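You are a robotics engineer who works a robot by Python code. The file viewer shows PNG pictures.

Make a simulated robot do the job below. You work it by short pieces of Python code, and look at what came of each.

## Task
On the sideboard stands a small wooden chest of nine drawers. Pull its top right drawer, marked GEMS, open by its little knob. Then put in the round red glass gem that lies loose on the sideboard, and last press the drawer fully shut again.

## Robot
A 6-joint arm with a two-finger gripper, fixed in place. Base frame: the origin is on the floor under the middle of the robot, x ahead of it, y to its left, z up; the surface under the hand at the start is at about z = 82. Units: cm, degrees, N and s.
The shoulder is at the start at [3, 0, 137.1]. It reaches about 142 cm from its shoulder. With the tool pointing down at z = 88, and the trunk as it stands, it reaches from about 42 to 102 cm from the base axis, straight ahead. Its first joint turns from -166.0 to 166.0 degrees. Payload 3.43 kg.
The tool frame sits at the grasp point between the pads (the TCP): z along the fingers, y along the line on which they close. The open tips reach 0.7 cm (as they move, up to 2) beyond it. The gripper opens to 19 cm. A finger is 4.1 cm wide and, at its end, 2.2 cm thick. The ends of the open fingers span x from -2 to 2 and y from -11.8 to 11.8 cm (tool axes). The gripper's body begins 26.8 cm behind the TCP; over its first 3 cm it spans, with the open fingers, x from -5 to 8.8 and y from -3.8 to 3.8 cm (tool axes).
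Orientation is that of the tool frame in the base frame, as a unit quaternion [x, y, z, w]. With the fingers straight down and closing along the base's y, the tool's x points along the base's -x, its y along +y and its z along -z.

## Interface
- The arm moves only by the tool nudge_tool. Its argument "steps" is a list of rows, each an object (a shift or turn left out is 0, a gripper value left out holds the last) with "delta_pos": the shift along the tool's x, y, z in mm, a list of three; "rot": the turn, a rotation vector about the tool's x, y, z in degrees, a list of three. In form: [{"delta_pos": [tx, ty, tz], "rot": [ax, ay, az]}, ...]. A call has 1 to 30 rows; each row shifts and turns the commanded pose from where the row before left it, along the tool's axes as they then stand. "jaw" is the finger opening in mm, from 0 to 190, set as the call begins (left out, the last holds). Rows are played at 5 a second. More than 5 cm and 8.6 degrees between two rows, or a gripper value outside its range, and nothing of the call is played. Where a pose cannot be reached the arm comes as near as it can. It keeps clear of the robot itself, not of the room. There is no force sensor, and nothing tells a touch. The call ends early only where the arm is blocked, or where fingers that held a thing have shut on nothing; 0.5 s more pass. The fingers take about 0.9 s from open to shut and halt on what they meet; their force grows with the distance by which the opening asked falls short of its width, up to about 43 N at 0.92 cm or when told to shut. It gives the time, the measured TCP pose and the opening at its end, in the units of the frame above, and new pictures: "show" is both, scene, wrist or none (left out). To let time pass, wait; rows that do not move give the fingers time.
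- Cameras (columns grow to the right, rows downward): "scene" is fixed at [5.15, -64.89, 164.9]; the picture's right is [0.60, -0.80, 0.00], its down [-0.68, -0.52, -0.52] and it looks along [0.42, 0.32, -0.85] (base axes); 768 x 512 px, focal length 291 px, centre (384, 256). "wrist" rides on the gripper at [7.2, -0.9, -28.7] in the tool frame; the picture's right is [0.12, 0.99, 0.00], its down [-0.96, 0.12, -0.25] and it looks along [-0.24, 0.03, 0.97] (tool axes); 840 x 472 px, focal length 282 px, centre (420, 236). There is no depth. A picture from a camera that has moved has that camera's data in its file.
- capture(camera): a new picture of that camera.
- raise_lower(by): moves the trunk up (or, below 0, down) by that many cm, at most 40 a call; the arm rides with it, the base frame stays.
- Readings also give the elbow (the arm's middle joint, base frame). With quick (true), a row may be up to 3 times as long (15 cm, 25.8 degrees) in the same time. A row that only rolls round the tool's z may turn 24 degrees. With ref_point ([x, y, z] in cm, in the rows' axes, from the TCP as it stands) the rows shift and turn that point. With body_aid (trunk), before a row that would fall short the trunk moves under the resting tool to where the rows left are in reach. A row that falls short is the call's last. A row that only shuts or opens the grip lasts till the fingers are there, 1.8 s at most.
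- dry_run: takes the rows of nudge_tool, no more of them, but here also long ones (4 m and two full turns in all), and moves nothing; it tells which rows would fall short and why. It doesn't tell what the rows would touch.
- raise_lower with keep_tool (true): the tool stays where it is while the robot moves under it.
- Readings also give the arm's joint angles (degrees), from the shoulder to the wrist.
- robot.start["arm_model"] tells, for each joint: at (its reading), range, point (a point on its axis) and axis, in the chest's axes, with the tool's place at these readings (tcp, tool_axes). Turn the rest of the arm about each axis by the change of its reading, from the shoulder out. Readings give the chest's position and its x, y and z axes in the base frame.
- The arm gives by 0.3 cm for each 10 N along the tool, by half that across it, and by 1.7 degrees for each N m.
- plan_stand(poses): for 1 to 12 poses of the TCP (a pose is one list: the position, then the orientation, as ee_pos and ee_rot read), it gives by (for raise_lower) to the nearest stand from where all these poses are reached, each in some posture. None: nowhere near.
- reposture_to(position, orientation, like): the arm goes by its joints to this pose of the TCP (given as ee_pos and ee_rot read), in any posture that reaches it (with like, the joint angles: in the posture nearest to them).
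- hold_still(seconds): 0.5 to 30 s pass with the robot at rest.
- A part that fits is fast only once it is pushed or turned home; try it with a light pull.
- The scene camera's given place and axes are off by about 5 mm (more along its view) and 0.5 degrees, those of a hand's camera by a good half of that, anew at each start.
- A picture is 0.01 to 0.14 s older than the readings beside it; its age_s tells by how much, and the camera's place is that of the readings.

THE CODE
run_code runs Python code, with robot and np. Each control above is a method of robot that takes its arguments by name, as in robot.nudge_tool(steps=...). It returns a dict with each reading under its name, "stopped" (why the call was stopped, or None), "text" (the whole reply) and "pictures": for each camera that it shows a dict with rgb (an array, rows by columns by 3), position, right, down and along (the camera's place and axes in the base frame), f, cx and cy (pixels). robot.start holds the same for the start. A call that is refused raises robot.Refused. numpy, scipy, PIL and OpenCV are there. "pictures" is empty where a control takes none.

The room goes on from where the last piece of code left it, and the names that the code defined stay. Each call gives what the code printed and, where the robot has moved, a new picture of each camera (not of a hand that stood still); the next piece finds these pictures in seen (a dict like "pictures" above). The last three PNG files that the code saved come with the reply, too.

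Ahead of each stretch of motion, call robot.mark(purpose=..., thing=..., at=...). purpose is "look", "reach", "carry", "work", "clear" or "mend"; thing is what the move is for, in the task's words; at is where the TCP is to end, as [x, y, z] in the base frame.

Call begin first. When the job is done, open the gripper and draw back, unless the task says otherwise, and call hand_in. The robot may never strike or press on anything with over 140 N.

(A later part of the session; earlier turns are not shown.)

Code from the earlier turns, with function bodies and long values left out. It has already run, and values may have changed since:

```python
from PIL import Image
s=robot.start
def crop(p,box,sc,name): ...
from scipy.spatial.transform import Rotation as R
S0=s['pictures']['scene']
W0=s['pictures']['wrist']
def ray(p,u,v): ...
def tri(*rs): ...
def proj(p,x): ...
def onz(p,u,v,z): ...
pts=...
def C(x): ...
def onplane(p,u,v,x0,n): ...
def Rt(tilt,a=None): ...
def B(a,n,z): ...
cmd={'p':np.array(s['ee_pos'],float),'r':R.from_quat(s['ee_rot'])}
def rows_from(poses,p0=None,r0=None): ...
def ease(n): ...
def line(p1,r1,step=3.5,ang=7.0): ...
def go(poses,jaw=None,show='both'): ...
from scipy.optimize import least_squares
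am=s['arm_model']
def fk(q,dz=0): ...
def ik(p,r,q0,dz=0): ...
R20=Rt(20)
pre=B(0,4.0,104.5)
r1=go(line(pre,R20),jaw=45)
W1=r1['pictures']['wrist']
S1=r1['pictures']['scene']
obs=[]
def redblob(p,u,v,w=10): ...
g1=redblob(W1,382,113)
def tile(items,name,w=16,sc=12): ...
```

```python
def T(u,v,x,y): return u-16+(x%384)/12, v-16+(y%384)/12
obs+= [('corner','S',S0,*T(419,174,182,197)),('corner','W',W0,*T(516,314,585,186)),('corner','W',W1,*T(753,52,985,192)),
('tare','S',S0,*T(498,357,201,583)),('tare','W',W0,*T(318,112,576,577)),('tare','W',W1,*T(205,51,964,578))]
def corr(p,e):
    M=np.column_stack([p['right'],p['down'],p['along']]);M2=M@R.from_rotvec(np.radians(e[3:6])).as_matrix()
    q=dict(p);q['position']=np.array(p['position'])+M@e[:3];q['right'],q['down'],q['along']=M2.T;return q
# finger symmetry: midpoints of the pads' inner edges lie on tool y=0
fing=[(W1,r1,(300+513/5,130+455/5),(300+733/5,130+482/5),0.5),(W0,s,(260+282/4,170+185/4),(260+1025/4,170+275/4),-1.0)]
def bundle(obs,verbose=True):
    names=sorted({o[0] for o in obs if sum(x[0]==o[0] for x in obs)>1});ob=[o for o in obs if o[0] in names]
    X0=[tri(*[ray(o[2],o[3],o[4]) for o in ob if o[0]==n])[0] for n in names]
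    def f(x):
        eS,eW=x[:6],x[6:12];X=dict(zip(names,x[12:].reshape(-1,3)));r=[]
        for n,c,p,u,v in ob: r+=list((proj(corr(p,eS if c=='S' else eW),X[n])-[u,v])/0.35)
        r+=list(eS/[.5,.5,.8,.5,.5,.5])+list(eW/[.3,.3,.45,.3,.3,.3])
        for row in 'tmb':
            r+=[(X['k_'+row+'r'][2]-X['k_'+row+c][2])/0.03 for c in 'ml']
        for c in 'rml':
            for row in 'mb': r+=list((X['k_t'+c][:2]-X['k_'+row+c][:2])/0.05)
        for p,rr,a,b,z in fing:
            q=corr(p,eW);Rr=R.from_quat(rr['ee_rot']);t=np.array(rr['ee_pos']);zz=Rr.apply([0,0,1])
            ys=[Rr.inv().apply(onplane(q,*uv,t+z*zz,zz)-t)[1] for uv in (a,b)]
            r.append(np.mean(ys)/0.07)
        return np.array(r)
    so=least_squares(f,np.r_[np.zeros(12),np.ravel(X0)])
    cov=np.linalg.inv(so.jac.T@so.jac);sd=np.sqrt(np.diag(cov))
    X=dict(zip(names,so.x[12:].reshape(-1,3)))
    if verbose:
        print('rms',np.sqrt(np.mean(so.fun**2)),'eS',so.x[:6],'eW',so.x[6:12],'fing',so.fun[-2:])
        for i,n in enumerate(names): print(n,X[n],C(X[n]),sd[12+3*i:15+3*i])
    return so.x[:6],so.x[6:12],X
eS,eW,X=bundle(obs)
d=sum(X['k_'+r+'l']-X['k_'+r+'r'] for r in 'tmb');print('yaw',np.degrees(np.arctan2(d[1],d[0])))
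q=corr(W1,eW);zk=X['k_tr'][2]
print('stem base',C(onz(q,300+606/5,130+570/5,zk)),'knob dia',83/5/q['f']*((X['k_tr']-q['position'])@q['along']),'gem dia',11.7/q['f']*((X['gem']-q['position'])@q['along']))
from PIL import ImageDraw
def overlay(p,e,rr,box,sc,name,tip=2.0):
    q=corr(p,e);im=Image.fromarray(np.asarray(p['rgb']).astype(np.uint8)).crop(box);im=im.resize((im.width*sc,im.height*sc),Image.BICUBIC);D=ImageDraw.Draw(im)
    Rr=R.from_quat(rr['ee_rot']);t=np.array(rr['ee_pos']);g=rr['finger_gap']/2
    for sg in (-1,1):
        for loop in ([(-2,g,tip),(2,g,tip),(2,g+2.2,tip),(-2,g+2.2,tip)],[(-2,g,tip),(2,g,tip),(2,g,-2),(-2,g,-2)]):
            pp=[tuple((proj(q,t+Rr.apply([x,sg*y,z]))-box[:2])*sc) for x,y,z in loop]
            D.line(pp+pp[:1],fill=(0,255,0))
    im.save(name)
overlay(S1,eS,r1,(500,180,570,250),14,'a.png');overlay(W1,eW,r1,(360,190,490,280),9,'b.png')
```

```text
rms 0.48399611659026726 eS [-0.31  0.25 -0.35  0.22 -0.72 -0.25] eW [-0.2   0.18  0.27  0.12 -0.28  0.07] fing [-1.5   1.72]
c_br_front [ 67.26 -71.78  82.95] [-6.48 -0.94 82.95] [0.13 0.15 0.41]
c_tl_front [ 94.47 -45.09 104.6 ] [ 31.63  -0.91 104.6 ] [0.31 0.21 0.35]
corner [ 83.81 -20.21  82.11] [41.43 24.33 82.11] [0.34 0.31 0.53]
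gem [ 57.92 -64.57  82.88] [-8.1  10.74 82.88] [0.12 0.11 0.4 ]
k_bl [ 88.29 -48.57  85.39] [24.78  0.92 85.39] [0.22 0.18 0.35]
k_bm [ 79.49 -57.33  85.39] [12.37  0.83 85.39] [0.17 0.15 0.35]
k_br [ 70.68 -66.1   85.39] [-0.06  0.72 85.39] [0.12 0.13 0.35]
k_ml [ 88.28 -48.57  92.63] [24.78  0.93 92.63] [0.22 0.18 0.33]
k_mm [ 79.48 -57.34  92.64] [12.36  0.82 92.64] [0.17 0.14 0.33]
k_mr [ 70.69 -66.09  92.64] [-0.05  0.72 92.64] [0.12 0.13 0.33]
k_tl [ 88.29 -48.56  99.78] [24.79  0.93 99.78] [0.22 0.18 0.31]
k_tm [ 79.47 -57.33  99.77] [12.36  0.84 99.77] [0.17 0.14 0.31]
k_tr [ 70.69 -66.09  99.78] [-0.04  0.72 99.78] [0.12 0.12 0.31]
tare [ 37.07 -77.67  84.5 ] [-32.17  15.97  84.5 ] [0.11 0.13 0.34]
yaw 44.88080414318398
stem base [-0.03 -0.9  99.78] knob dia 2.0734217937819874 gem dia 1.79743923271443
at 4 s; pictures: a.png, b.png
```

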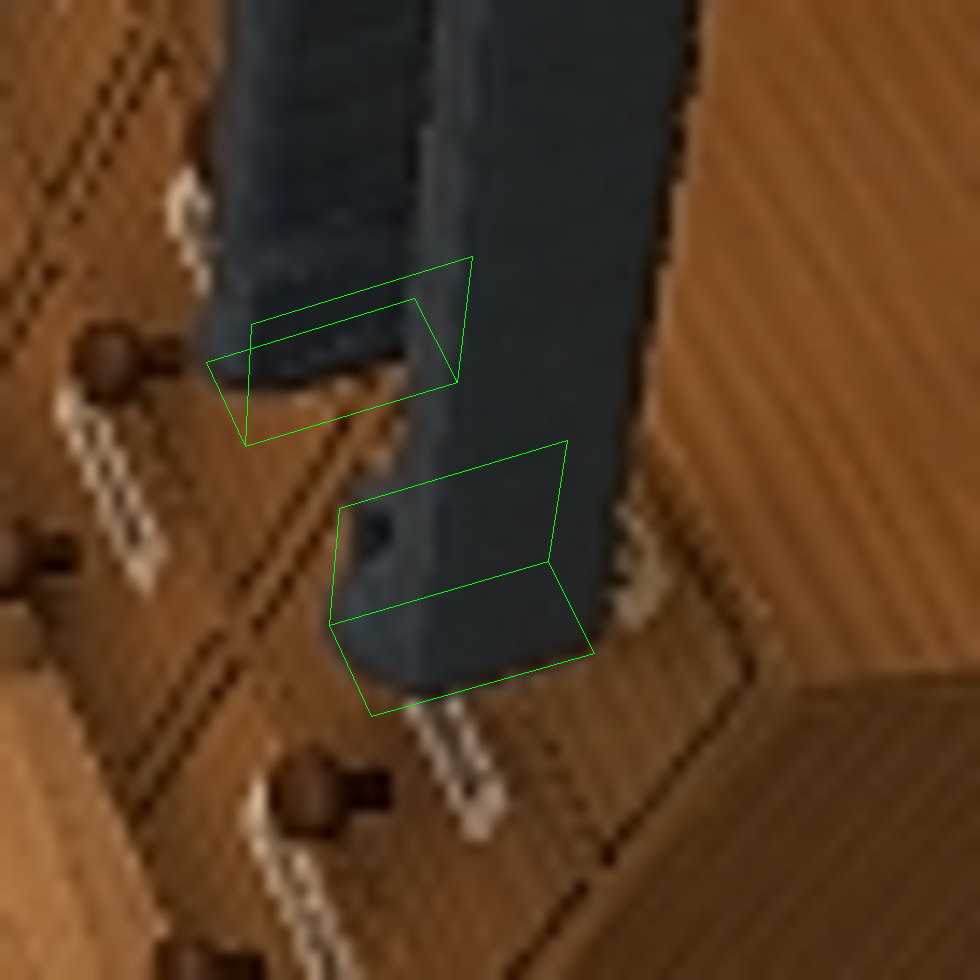

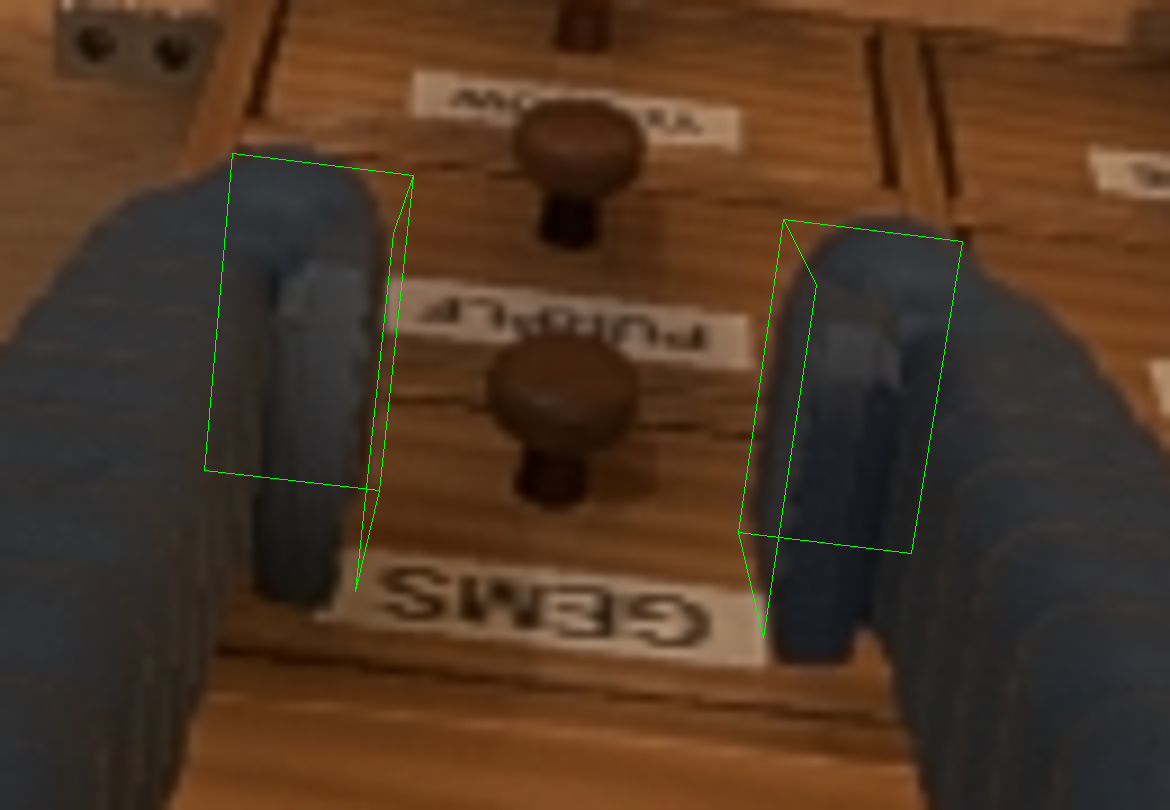

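```python
K=X['k_tr'].copy();yaw=np.radians(44.85)
av=np.array([np.cos(yaw),np.sin(yaw),0]);nv=np.array([-av[1],av[0],0])
R20=Rt(20)
G=B(0.03,1.28,99.85)
robot.mark(purpose='reach',thing='knob of the GEMS drawer',at=G.tolist())
r2=go(line(G,R20,step=1.6))
W2=r2['pictures']['wrist'];S2=r2['pictures']['scene']
overlay(S2,eS,r2,(500,190,570,260),14,'a.png');overlay(W2,eW,r2,(360,190,490,280),9,'b.png')
print(C(X['gem']),(proj(corr(W2,eW),K)-[360,190])*9)
```

```text
time_s: 5.4
ee_pos: [69.82, -65.15, 100.05]
ee_rot: [0.38, 0.908, -0.065, 0.162]
finger_gap: 4.52
joint angles: [44.2, 51.7, 0.0, 87.5, -0.6, 20.7, 1.7]
elbow: [36.84, -33.24, 168.7]
joints allow a turn about the tool's z of: [170.0, -170.0]
trunk travel left (down, up): [-34.8, 9.2]
chest position: [0.05, -0.04, 136.89]
chest axes: [[1.0, 0.0001, -0.0008], [-0.0001, 1.0, 0.0001], [0.0008, -0.0001, 1.0]]
stopped None err [0.01 0.01 0.2 ] [-0.2  -0.11  0.3 ] chest frame [  0.04   1.28 100.05]
[-7.98 10.09 82.88] [552.85 473.32]
at 5 s; pictures: scene, wrist, a.png, b.png
```

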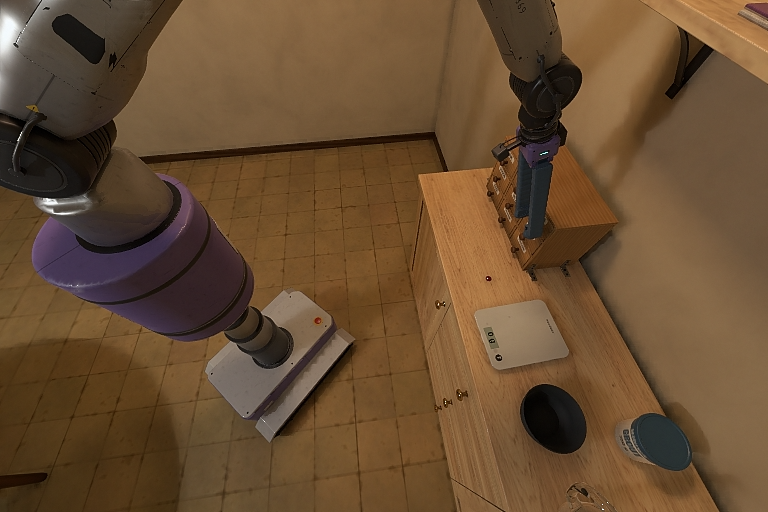

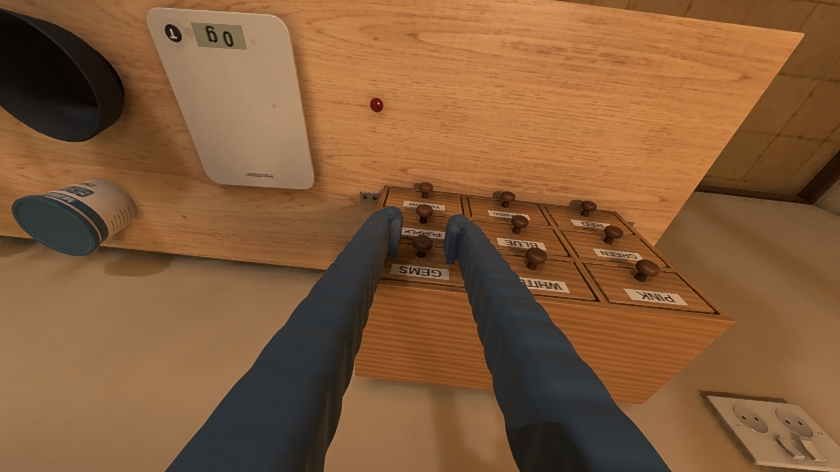

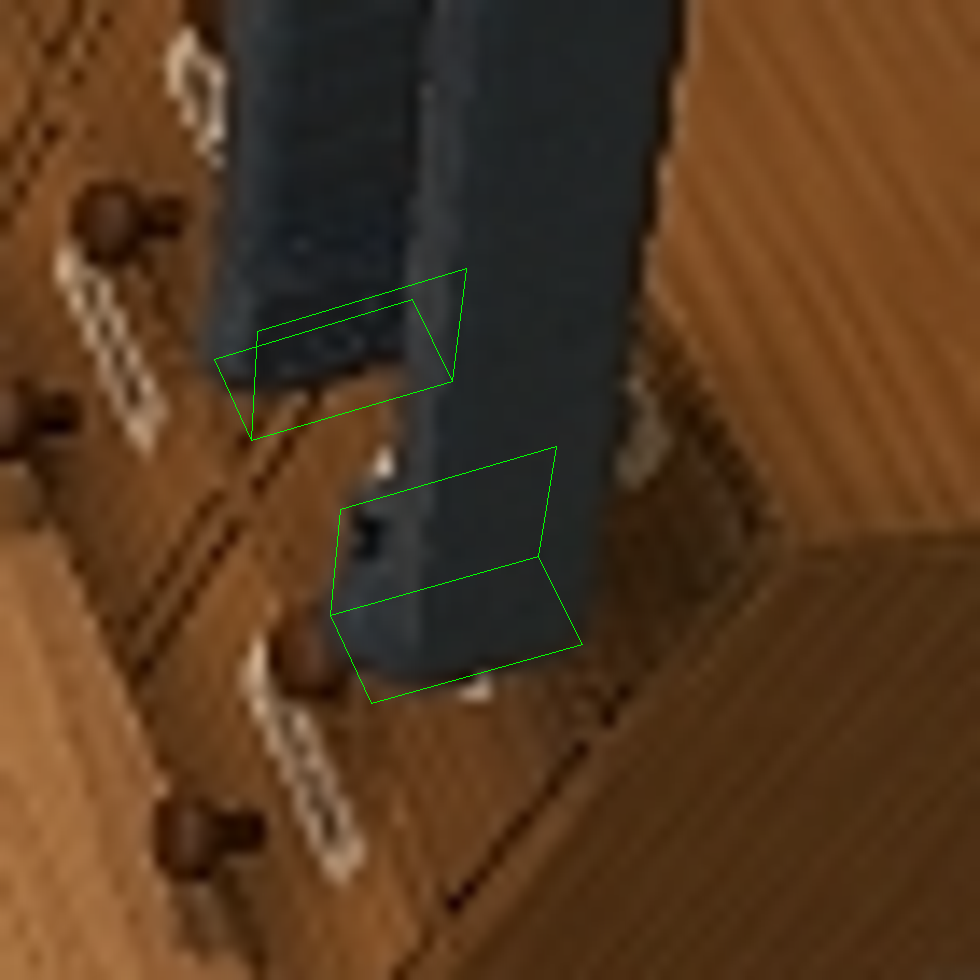

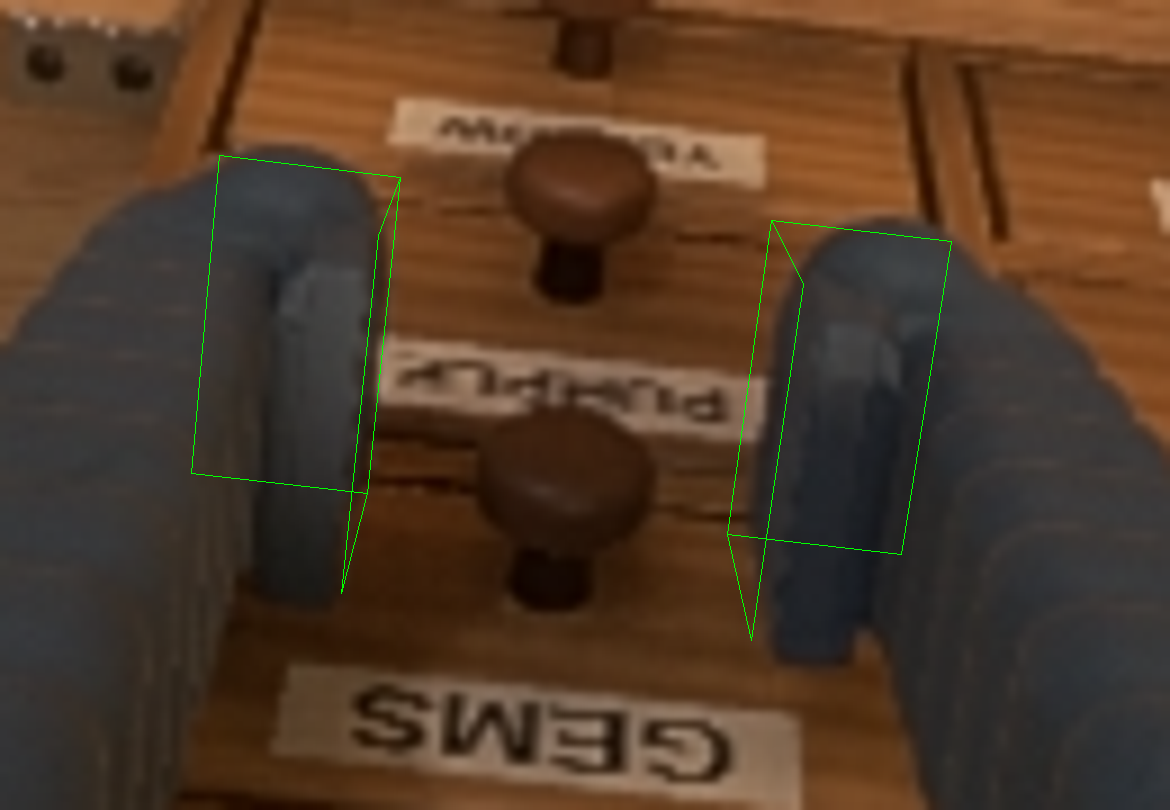

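```python
r3=go([(cmd['p'],cmd['r'])],jaw=0)
W3=r3['pictures']['wrist'];crop(W3,(360,190,490,290),9,'b.png')
```

```text
time_s: 6.4
ee_pos: [69.84, -65.1, 100.09]
ee_rot: [0.376, 0.91, -0.065, 0.16]
finger_gap: 1.99
joint angles: [44.3, 51.7, 0.0, 87.5, -0.1, 20.9, 0.8]
elbow: [37.03, -32.95, 168.98]
joints allow a turn about the tool's z of: [170.0, -170.0]
trunk travel left (down, up): [-34.8, 9.2]
chest position: [0.06, -0.03, 136.89]
chest axes: [[1.0, 0.0001, -0.0009], [-0.0001, 1.0, 0.0], [0.0009, 0.0, 1.0]]
stopped None err [0.03 0.06 0.24] [-0.2   0.1  -0.22] chest frame [  0.09   1.3  100.09]
at 6 s; pictures: scene, wrist, b.png
```

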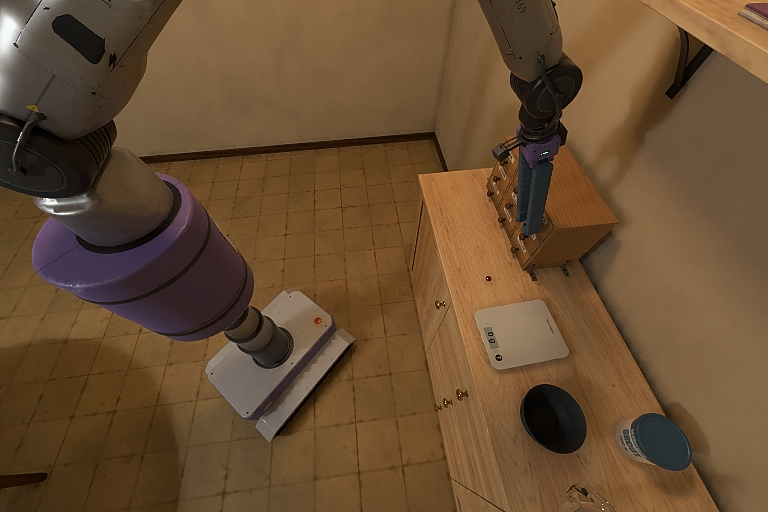

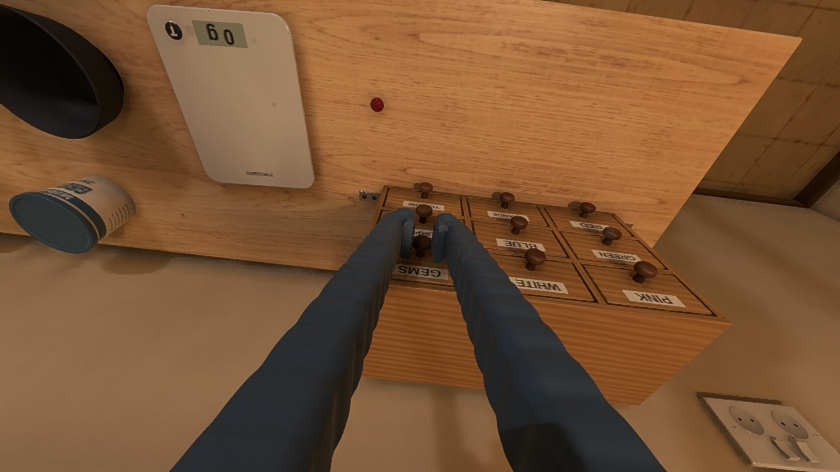

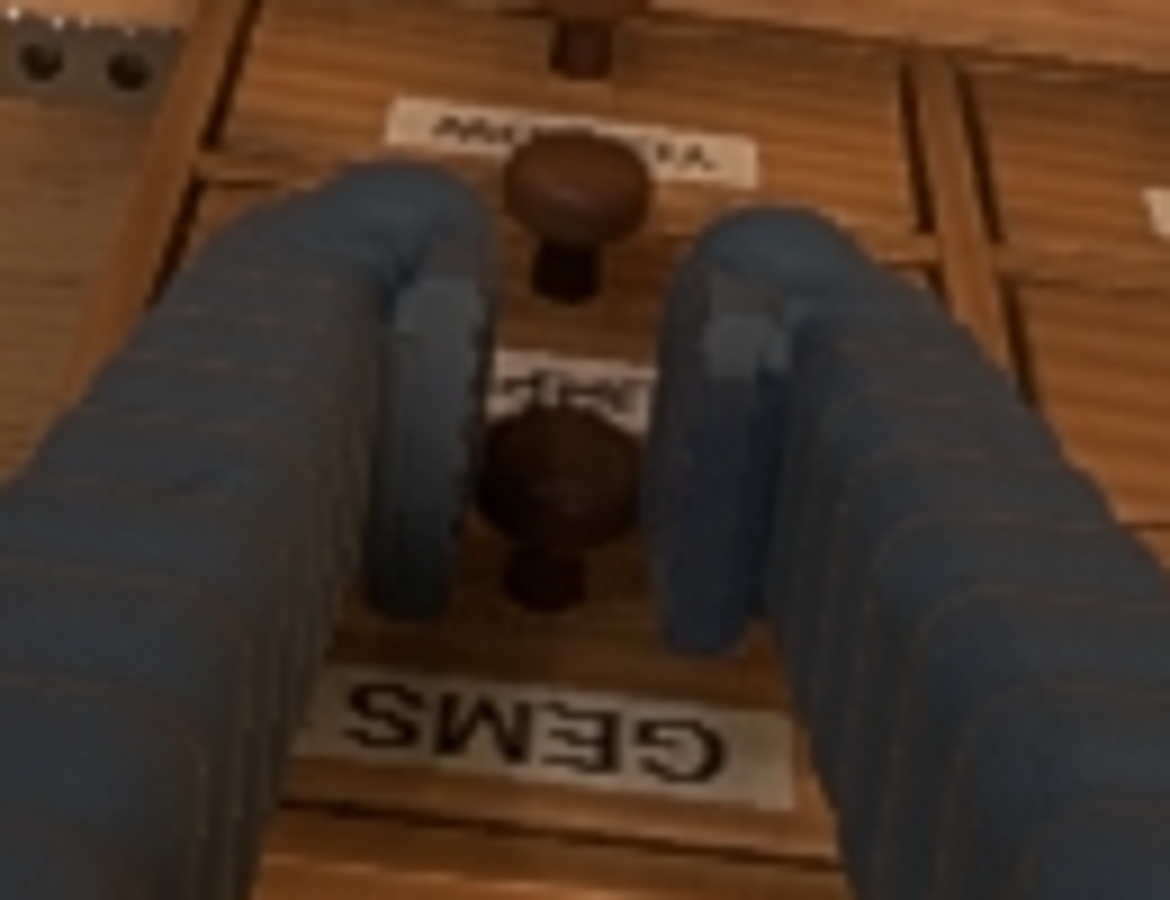

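```python
tgt=cmd['p']+9.5*nv
robot.mark(purpose='work',thing='pull the GEMS drawer open by its knob',at=tgt.tolist())
r4=go(line(tgt,R20,step=1.3))
W4=r4['pictures']['wrist'];S4=r4['pictures']['scene']
crop(S4,(460,170,600,310),7,'a.png');crop(W4,(320,140,540,380),5,'b.png')
```

```text
time_s: 8.7
ee_pos: [63.13, -58.41, 100.07]
ee_rot: [0.376, 0.91, -0.067, 0.163]
finger_gap: 1.99
joint angles: [44.1, 45.3, 0.0, 104.2, -0.6, 10.3, 1.3]
elbow: [34.55, -30.23, 173.84]
joints allow a turn about the tool's z of: [170.0, -180.0]
trunk travel left (down, up): [-34.8, 9.2]
chest position: [0.05, -0.03, 136.89]
chest axes: [[1.0, 0.0, -0.0008], [0.0, 1.0, 0.0], [0.0008, 0.0, 1.0]]
stopped None err [0.02 0.02 0.22] [-0.12 -0.3  -0.23] chest frame [  0.05  10.78 100.07]
at 9 s; pictures: scene, wrist, a.png, b.png
```

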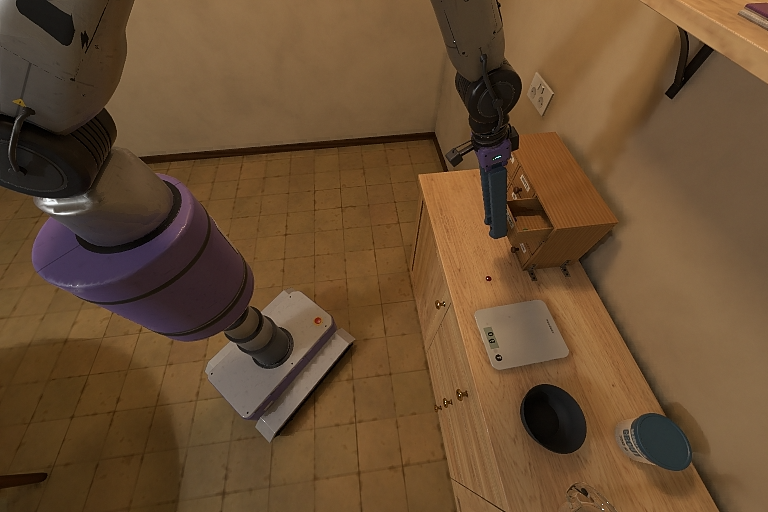

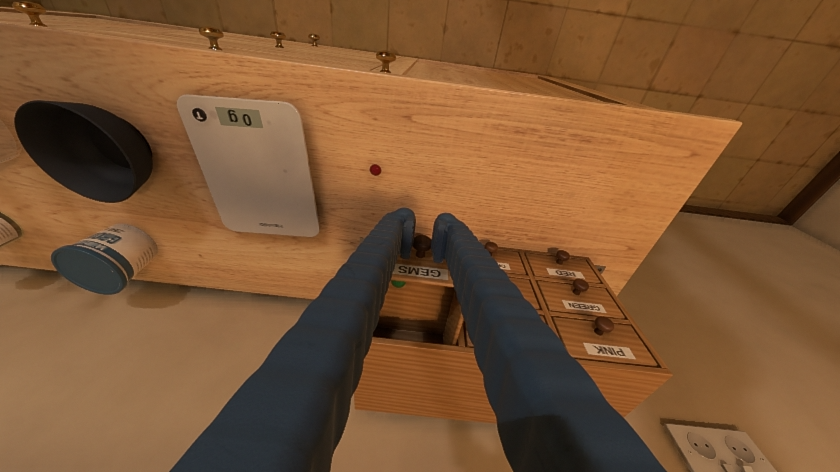

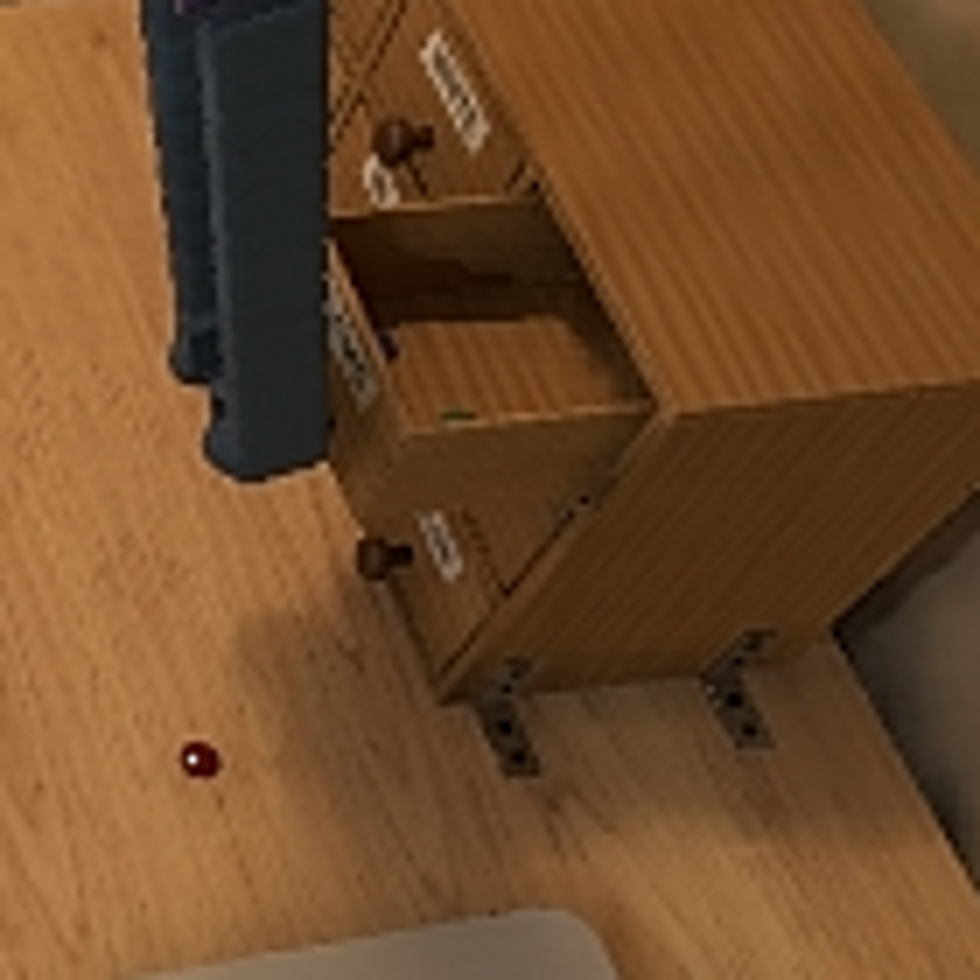

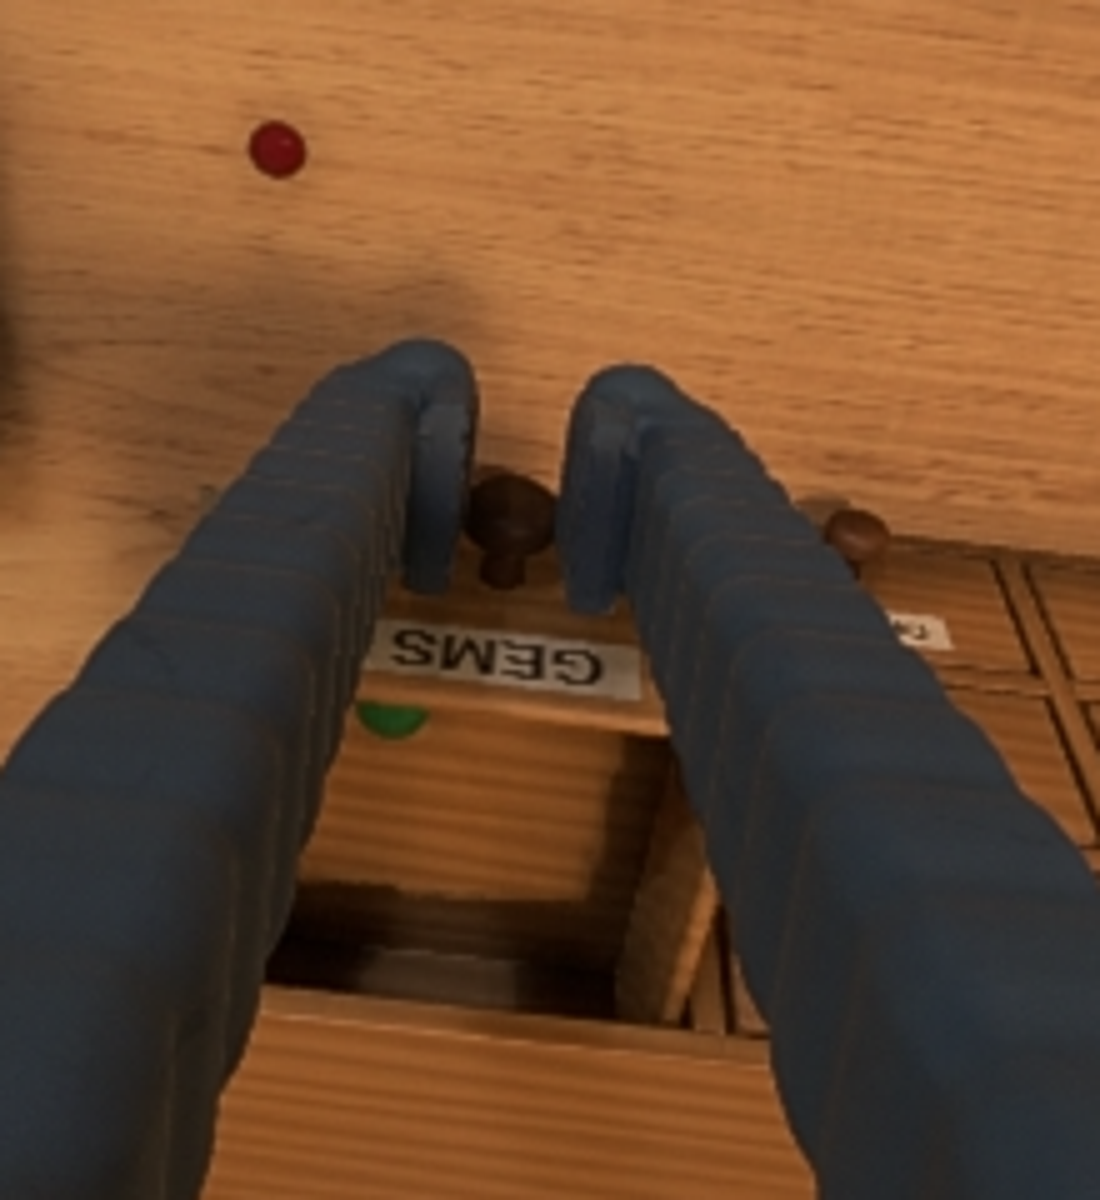

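```python
g2=redblob(W2,377,105,11);g3=redblob(W3,377,105,11);g4=redblob(W4,376,170);print(g2,g3,g4)
obs+=[('gem','W',W3,*g3[:2]),('gem','W',W4,*g4[:2])]
for nm,Ws in (('W0,W1',[(W0,368.82,206.38),(W1,*g1[:2])]),('W3,W4',[(W3,*g3[:2]),(W4,*g4[:2])]),('W2,W4',[(W2,*g2[:2]),(W4,*g4[:2])])):
    x,e=tri(*[ray(corr(p,eW),u,v) for p,u,v in Ws]);print(nm,C(x),e)
q=corr(W4,eW);qs=corr(S4,eS)
print('green',C(onz(q,320+393/5,140+708/5,97.8)),C(onz(qs,460+458/7,170+425/7,97.8)),'dark',C(onz(qs,460+380/7,170+345/7,97.8)))
print('rear line',C(onz(q,320+450/5,140+955/5,97.4)))
for uv in ((405,436),(330,222),(650,408),(540,197)): print('rim',C(onz(qs,460+uv[0]/7,170+uv[1]/7,103.7)))
print('floor/left wall',C(onplane(qs,460+480/7,170+320/7,K+5.3*av,av)))
from scipy.interpolate import PchipInterpolator,CubicSpline
def spline(wps,step=2.5):
    w=np.array(wps,float);d=np.r_[0,np.cumsum(np.linalg.norm(np.diff(w[:,:3],axis=0),axis=1))]
    f=PchipInterpolator(d,w);n=int(np.ceil(1.35*d[-1]/step))
    return [(B(*x[:3]),Rt(x[3])) for x in f(ease(n)*d[-1])]
def clear(poses,gap,boxes):
    g=np.array([(x,sg*y,z) for x in np.linspace(-2.1,2.1,5) for sg in(-1,1) for y in np.linspace(gap/2,gap/2+2.9,4) for z in np.linspace(-27,2,59)])
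    out={}
    for nm,(lo,hi) in boxes.items():
        ds=[]
        for p,r in poses:
            Q=p+r.apply(g);c=np.c_[(Q-K)@av,(Q-K)@nv,Q[:,2]]
            ds.append(np.linalg.norm(np.maximum(0,np.maximum(np.array(lo)-c,c-np.array(hi))),axis=1).min())
        print(nm,np.array(ds))
boxes={'drawer':((-5.9,-2,96.8),(5.9,7.9,104)),'knob':((-1.05,7.9,98.7),(1.05,10.25,100.9))}
path=spline([(0.03,10.78,99.85,20),(-0.2,13.4,99.6,19),(-3.5,14.4,97.8,15),(-7.4,12.6,93.5,9),(-8,10.6,89,5)],2.2)
clear(path,4.0,boxes);print(robot.dry_run(steps=rows_from(path))['text'])
im=np.asarray(W4['rgb']).astype(float)[270:360,360:480];Image.fromarray((255*(im/255)**0.5).astype(np.uint8)).resize((1080,810),Image.BICUBIC).save('a.png')
```

```text
(np.float64(376.6951492930998), np.float64(105.05235809242456), np.float64(13.125), np.float64(14.375)) (np.float64(377.17777748854644), np.float64(104.83055237401084), np.float64(13.375), np.float64(14.5)) (np.float64(375.5126363990647), np.float64(170.02397700701482), np.float64(11.5), np.float64(11.5))
W0,W1 [-7.97 10.13 83.06] [0.041756828829456784, 0.0417568288294281]
W3,W4 [-7.86  9.97 82.67] [0.0006937904168063631, 0.0006937904167881697]
W2,W4 [-7.86  9.95 82.61] [0.006828609796208329, 0.006828609796226642]
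green [-2.06  1.48 97.8 ] [-1.38  1.76 97.8 ] dark [ 3.03  3.42 97.8 ]
rear line [ 0.35 -8.81 97.4 ]
rim [ -5.53   7.9  103.7 ]
rim [  5.     7.03 103.7 ]
rim [ -5.46  -1.61 103.7 ]
rim [  5.18  -1.74 103.7 ]
floor/left wall [ 5.3  -2.71 95.74]
drawer [1.19 2.49 3.29 3.86 4.03 3.77 3.23 2.71 2.13 1.62 1.27]
knob [0.94 0.87 1.14 1.94 2.2  1.87 1.78 1.8  1.93 2.03 2.05]
every row is in reach
at 9 s; pictures: scene, wrist, a.png
```

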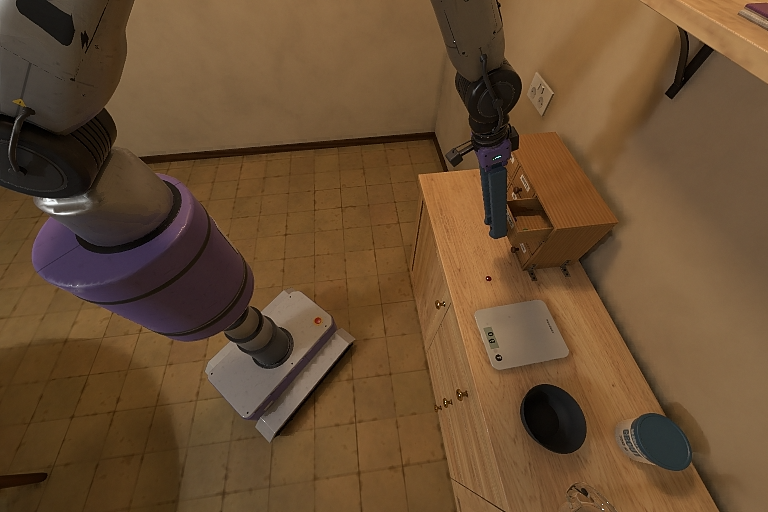

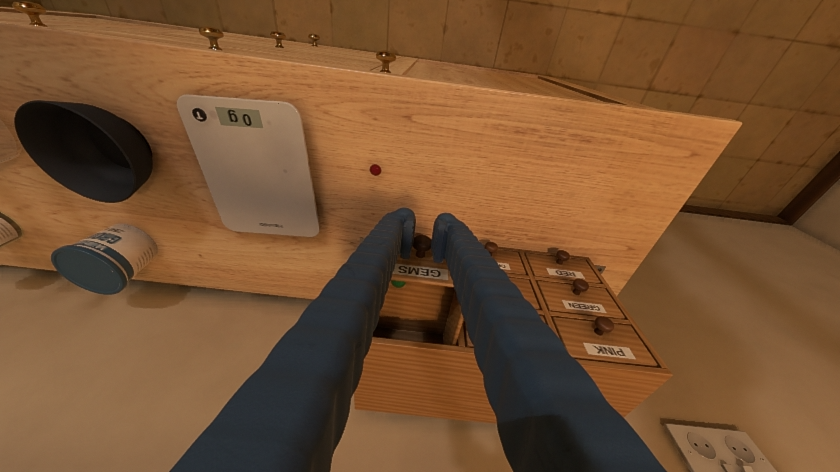

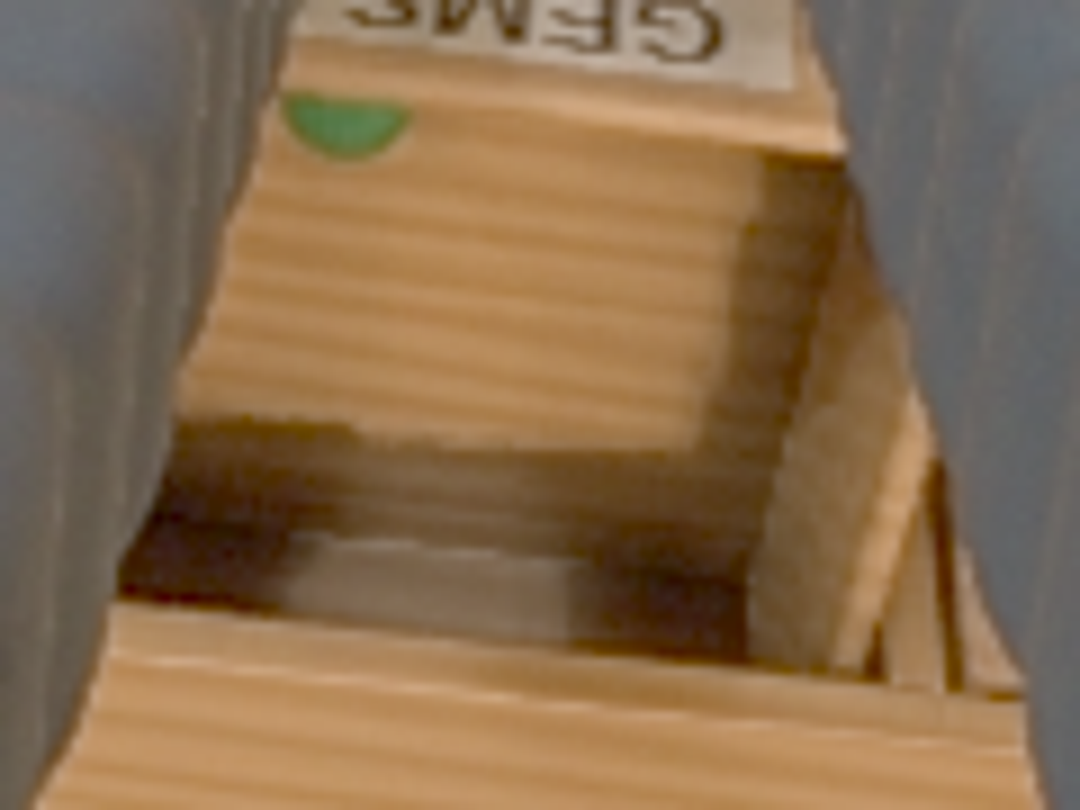

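```python
robot.mark(purpose='clear',thing='knob of the GEMS drawer',at=cmd['p'].tolist())
go([(cmd['p'],cmd['r'])],jaw=38,show='none')
robot.mark(purpose='reach',thing='round red glass gem',at=B(-7.9,10.0,84.3).tolist())
r5=go(path)
W5=r5['pictures']['wrist'];S5=r5['pictures']['scene']
crop(S5,(440,170,580,310),7,'a.png');overlay(W5,eW,r5,(360,180,490,280),9,'b.png')
```

```text
time_s: 9.3
ee_pos: [63.12, -58.28, 99.88]
ee_rot: [0.376, 0.911, -0.065, 0.16]
finger_gap: 3.8
joint angles: [44.2, 45.4, 0.0, 104.1, -0.6, 10.6, 1.3]
elbow: [34.58, -30.49, 174.39]
joints allow a turn about the tool's z of: [170.0, -180.0]
trunk travel left (down, up): [-34.8, 9.2]
chest position: [0.04, -0.03, 136.89]
chest axes: [[1.0, 0.0, -0.0008], [0.0, 1.0, 0.0], [0.0008, 0.0, 1.0]]
stopped None err [0.01 0.15 0.03] [-0.21  0.12 -0.26] chest frame [ 0.14 10.88 99.88]
time_s: 12.0
ee_pos: [57.55, -64.26, 89.24]
ee_rot: [0.383, 0.923, -0.015, 0.04]
finger_gap: 3.8
joint angles: [49.9, 59.1, 0.0, 84.0, 1.0, 32.0, -5.6]
elbow: [35.85, -39.08, 162.48]
joints allow a turn about the tool's z of: [170.0, -160.0]
trunk travel left (down, up): [-34.8, 9.2]
chest position: [0.05, -0.01, 136.89]
chest axes: [[1.0, 0.0, -0.0008], [0.0, 1.0, -0.0001], [0.0008, 0.0001, 1.0]]
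stopped None err [ 0.   -0.04  0.24] [-0.18  0.11 -0.07] chest frame [-8.03 10.57 89.24]
at 12 s; pictures: scene, wrist, a.png, b.png
```

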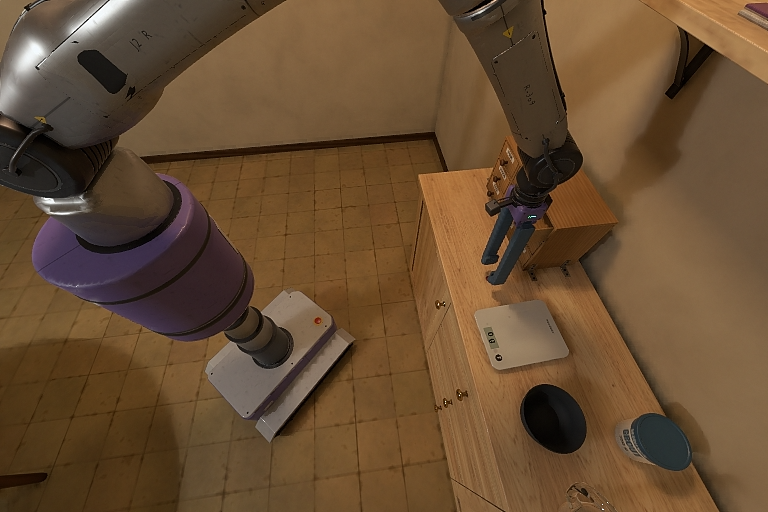

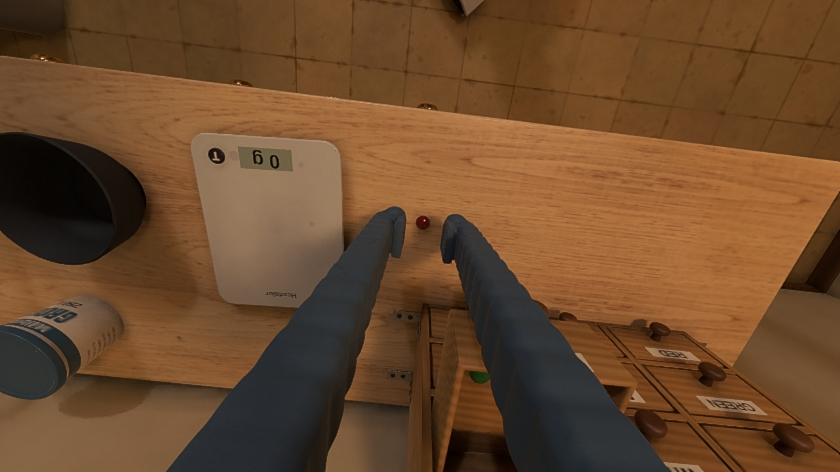

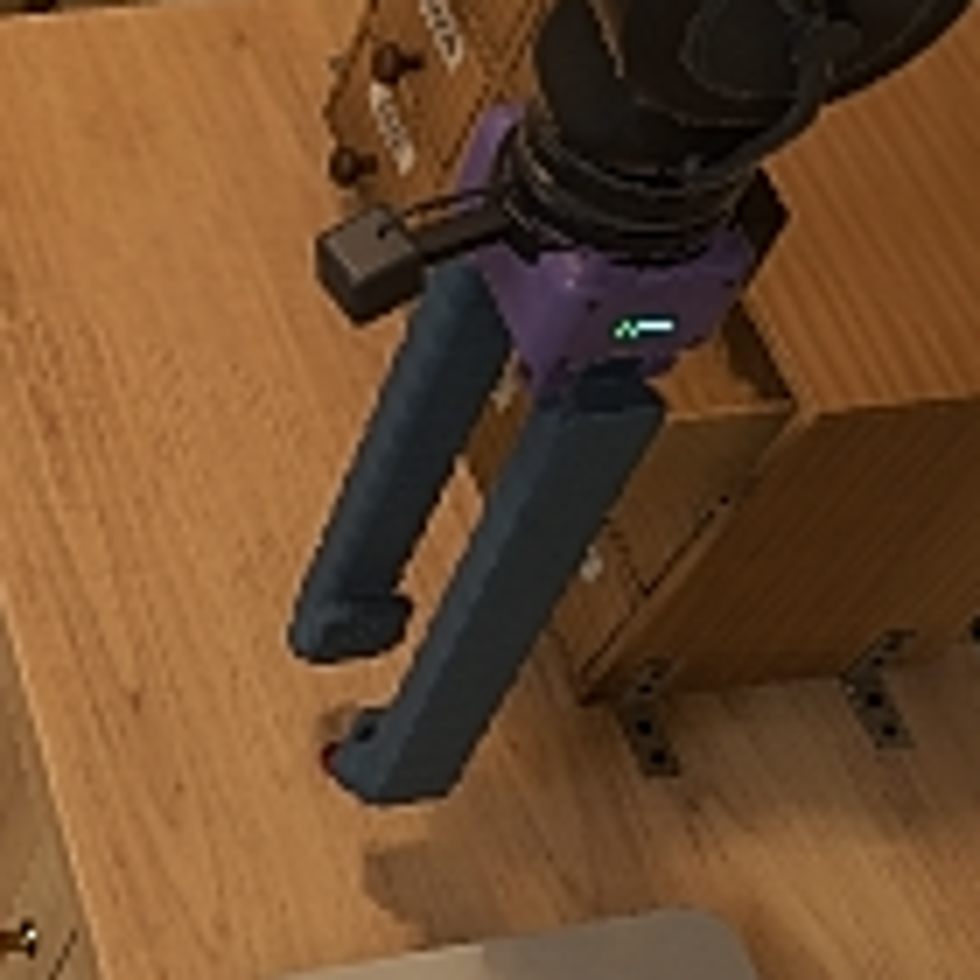

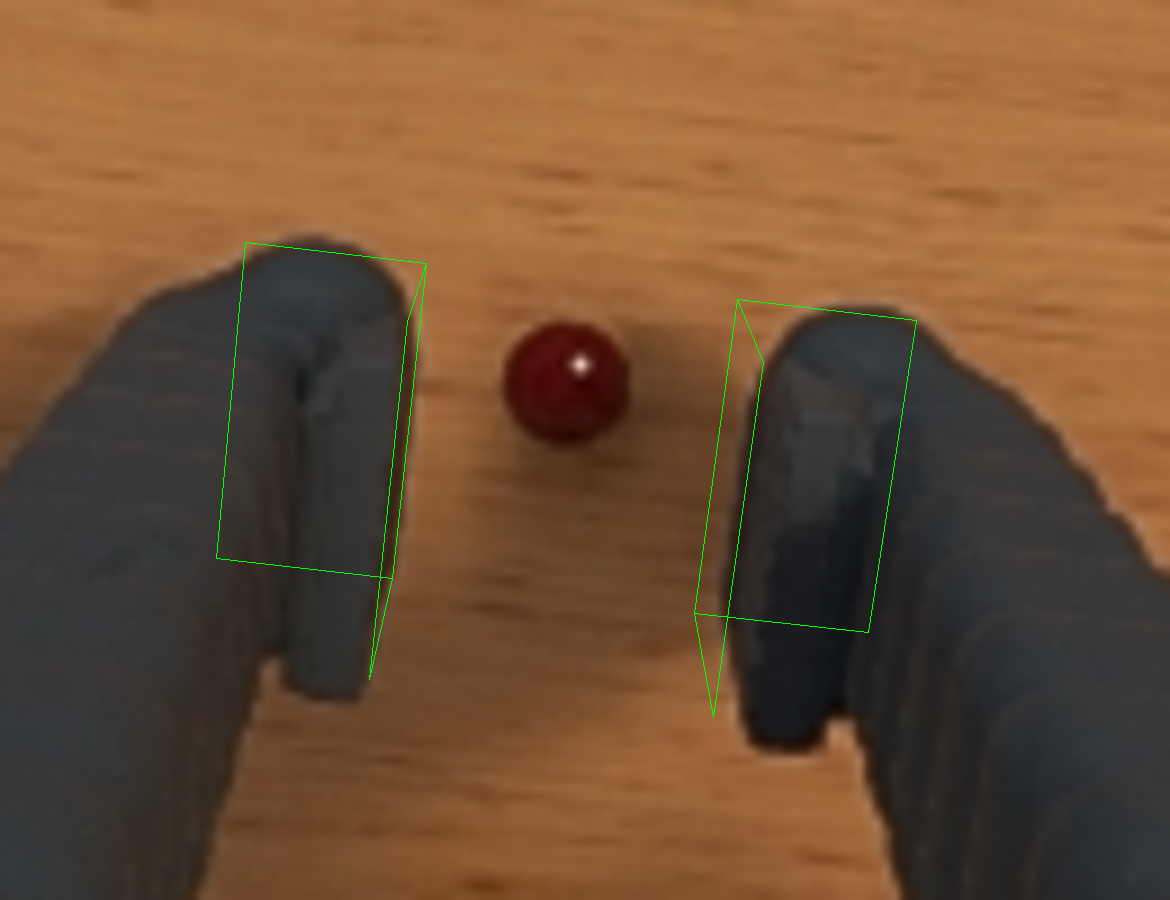

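```python
import cv2
from scipy import ndimage as ni
g5=(360+567/9,180+383/9)
obs+=[('gem','W',W5,*g5)]
def dark(p,u,v,w):
    return redblob(p,u,v,w)[:2]
for p,u,v,w in ((W3,173,30,13),(W4,199,115,10),(W5,216,156,12)):
    d=dark(p,u,v,w);print(d);obs.append(('tare','W',p,*d))
eS2,eW2,X2=bundle(obs)
def ortho(p,e,z,a0,a1,n0,n1,res=0.05):
    q=corr(p,e);A,N=np.meshgrid(np.arange(a0,a1,res),np.arange(n0,n1,res))
    Q=K+A[...,None]*av+N[...,None]*nv;Q[...,2]=z;d=Q-q['position'];zz=d@q['along']
    u=q['cx']+q['f']*(d@q['right'])/zz-.5;v=q['cy']+q['f']*(d@q['down'])/zz-.5
    return cv2.remap(np.asarray(p['rgb']).astype(np.uint8),u.astype(np.float32),v.astype(np.float32),cv2.INTER_CUBIC)
Image.fromarray(np.vstack([np.hstack([ortho(p,eW2,82.2,-16,2,-5,15,0.04) for p in pp]) for pp in ((W0,W1,W2),(W3,W4,W5))])).save('a.png')
for p,g in ((W0,(368.82,206.38)),(W1,g1),(W2,g2),(W3,g3),(W4,g4)):
    x,e=tri(ray(corr(p,eW2),*g[:2]),ray(corr(W5,eW2),*g5));print(C(x),np.round(e,2))
```

```text
(np.float64(173.8066651205937), np.float64(31.073557513914658))
(np.float64(199.5424734900876), np.float64(114.82679230059935))
(np.float64(216.6443892483056), np.float64(155.90065657732595))
rms 0.6699151388001032 eS [-0.46  0.46 -0.25  0.14 -0.68 -0.24] eW [-0.17 -0.21  0.66 -0.12 -0.33  0.08] fing [-1.93  1.28]
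c_br_front [ 67.35 -71.93  82.27] [-6.48 -1.78 82.27] [0.11 0.14 0.3 ]
c_tl_front [ 94.72 -45.07 103.99] [ 31.86  -2.05 103.99] [0.29 0.16 0.23]
corner [ 84.17 -19.97  81.1 ] [42.08 23.19 81.1 ] [0.27 0.27 0.37]
gem [ 58.08 -64.66  82.11] [-7.93  9.9  82.11] [0.07 0.09 0.21]
k_bl [ 88.48 -48.61  84.74] [24.94 -0.16 84.74] [0.18 0.14 0.22]
k_bm [ 79.63 -57.41  84.75] [12.46 -0.14 84.75] [0.14 0.12 0.22]
k_br [ 70.78 -66.21  84.74] [-0.02 -0.15 84.74] [0.1  0.11 0.22]
k_ml [ 88.47 -48.6   92.  ] [24.94 -0.14 92.  ] [0.18 0.13 0.2 ]
k_mm [ 79.62 -57.4   92.  ] [12.46 -0.14 92.  ] [0.14 0.11 0.2 ]
k_mr [ 70.77 -66.2   92.  ] [-0.02 -0.13 92.  ] [0.1  0.11 0.2 ]
k_tl [ 88.48 -48.59  99.16] [24.95 -0.13 99.16] [0.17 0.13 0.18]
k_tm [ 79.61 -57.39  99.15] [12.46 -0.13 99.15] [0.14 0.11 0.18]
k_tr [ 70.78 -66.19  99.16] [-0.01 -0.14 99.16] [0.1  0.11 0.18]
tare [ 37.05 -77.87  83.59] [-32.16  15.38  83.59] [0.07 0.08 0.17]
[-7.98 10.56 84.42] [0.01 0.01]
[-7.94 10.07 82.83] [0.01 0.01]
[-7.9   9.84 81.95] [0.02 0.02]
[-7.9   9.87 82.03] [0.02 0.02]
[-7.91  9.84 82.02] [0.01 0.01]
at 12 s; pictures: a.png
```

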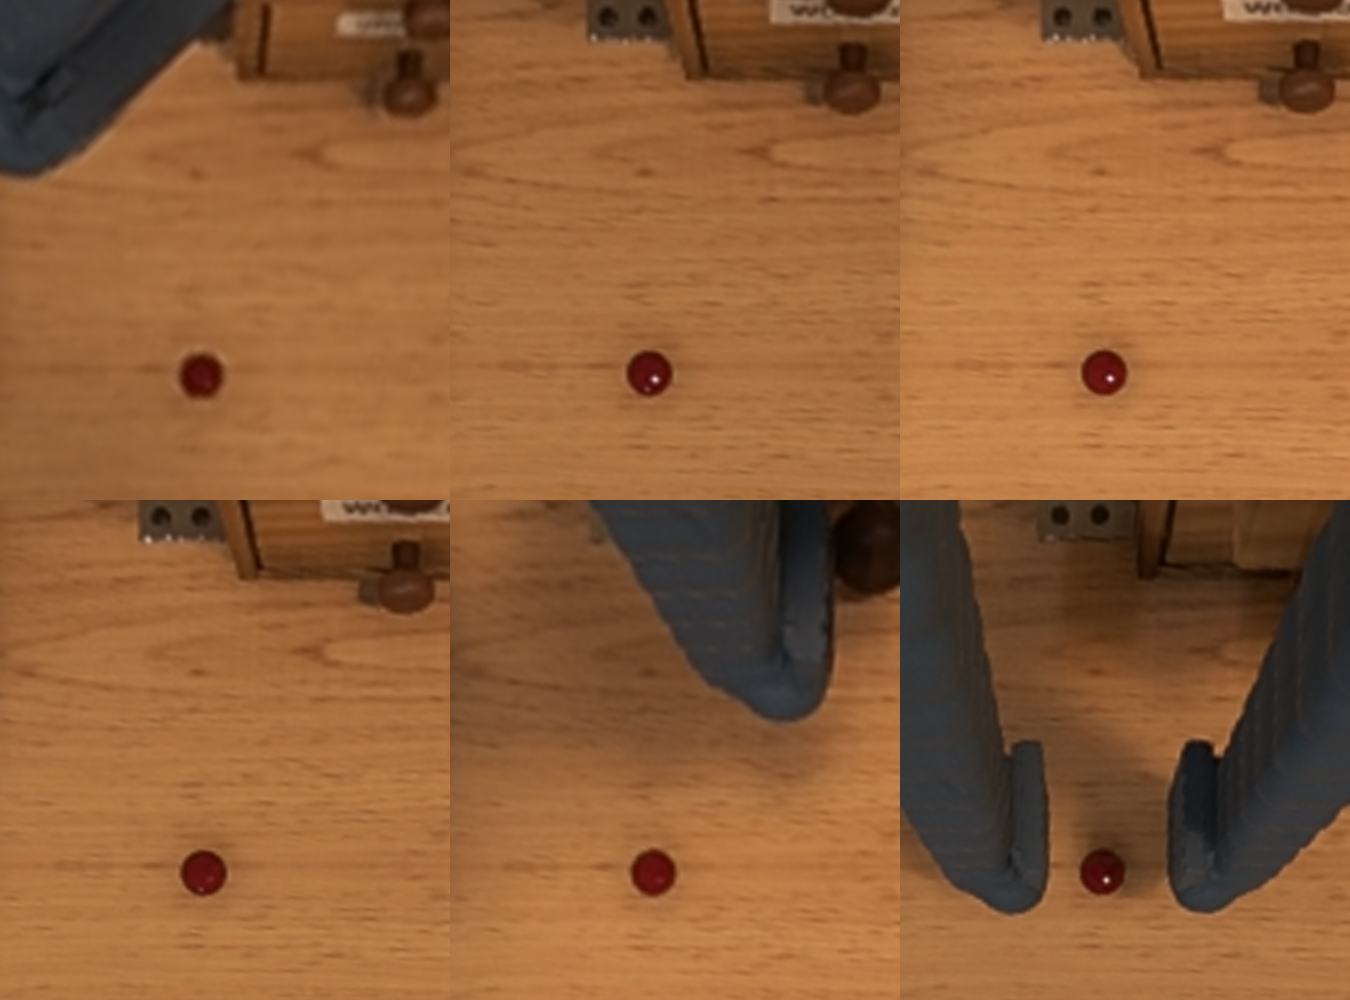

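```python
R4=Rt(4)
r6=go(line(B(-7.94,10.1,84.0),R4,step=1.2))
W6=r6['pictures']['wrist'];S6=r6['pictures']['scene']
crop(S6,(455,240,535,320),12,'a.png');crop(W6,(360,180,490,280),9,'b.png')
```

```text
time_s: 13.6
ee_pos: [57.98, -64.41, 84.13]
ee_rot: [0.385, 0.922, -0.014, 0.033]
finger_gap: 3.8
joint angles: [49.8, 63.8, 0.0, 80.9, 0.9, 31.2, -5.4]
elbow: [37.37, -40.64, 157.96]
joints allow a turn about the tool's z of: [170.0, -160.0]
trunk travel left (down, up): [-34.8, 9.2]
chest position: [0.06, -0.03, 136.89]
chest axes: [[1.0, 0.0, -0.0009], [0.0, 1.0, 0.0], [0.0009, 0.0, 1.0]]
stopped None err [0.04 0.12 0.13] [ 0.04 -0.11  0.18] chest frame [-7.83 10.16 84.13]
at 14 s; pictures: scene, wrist, a.png, b.png
```

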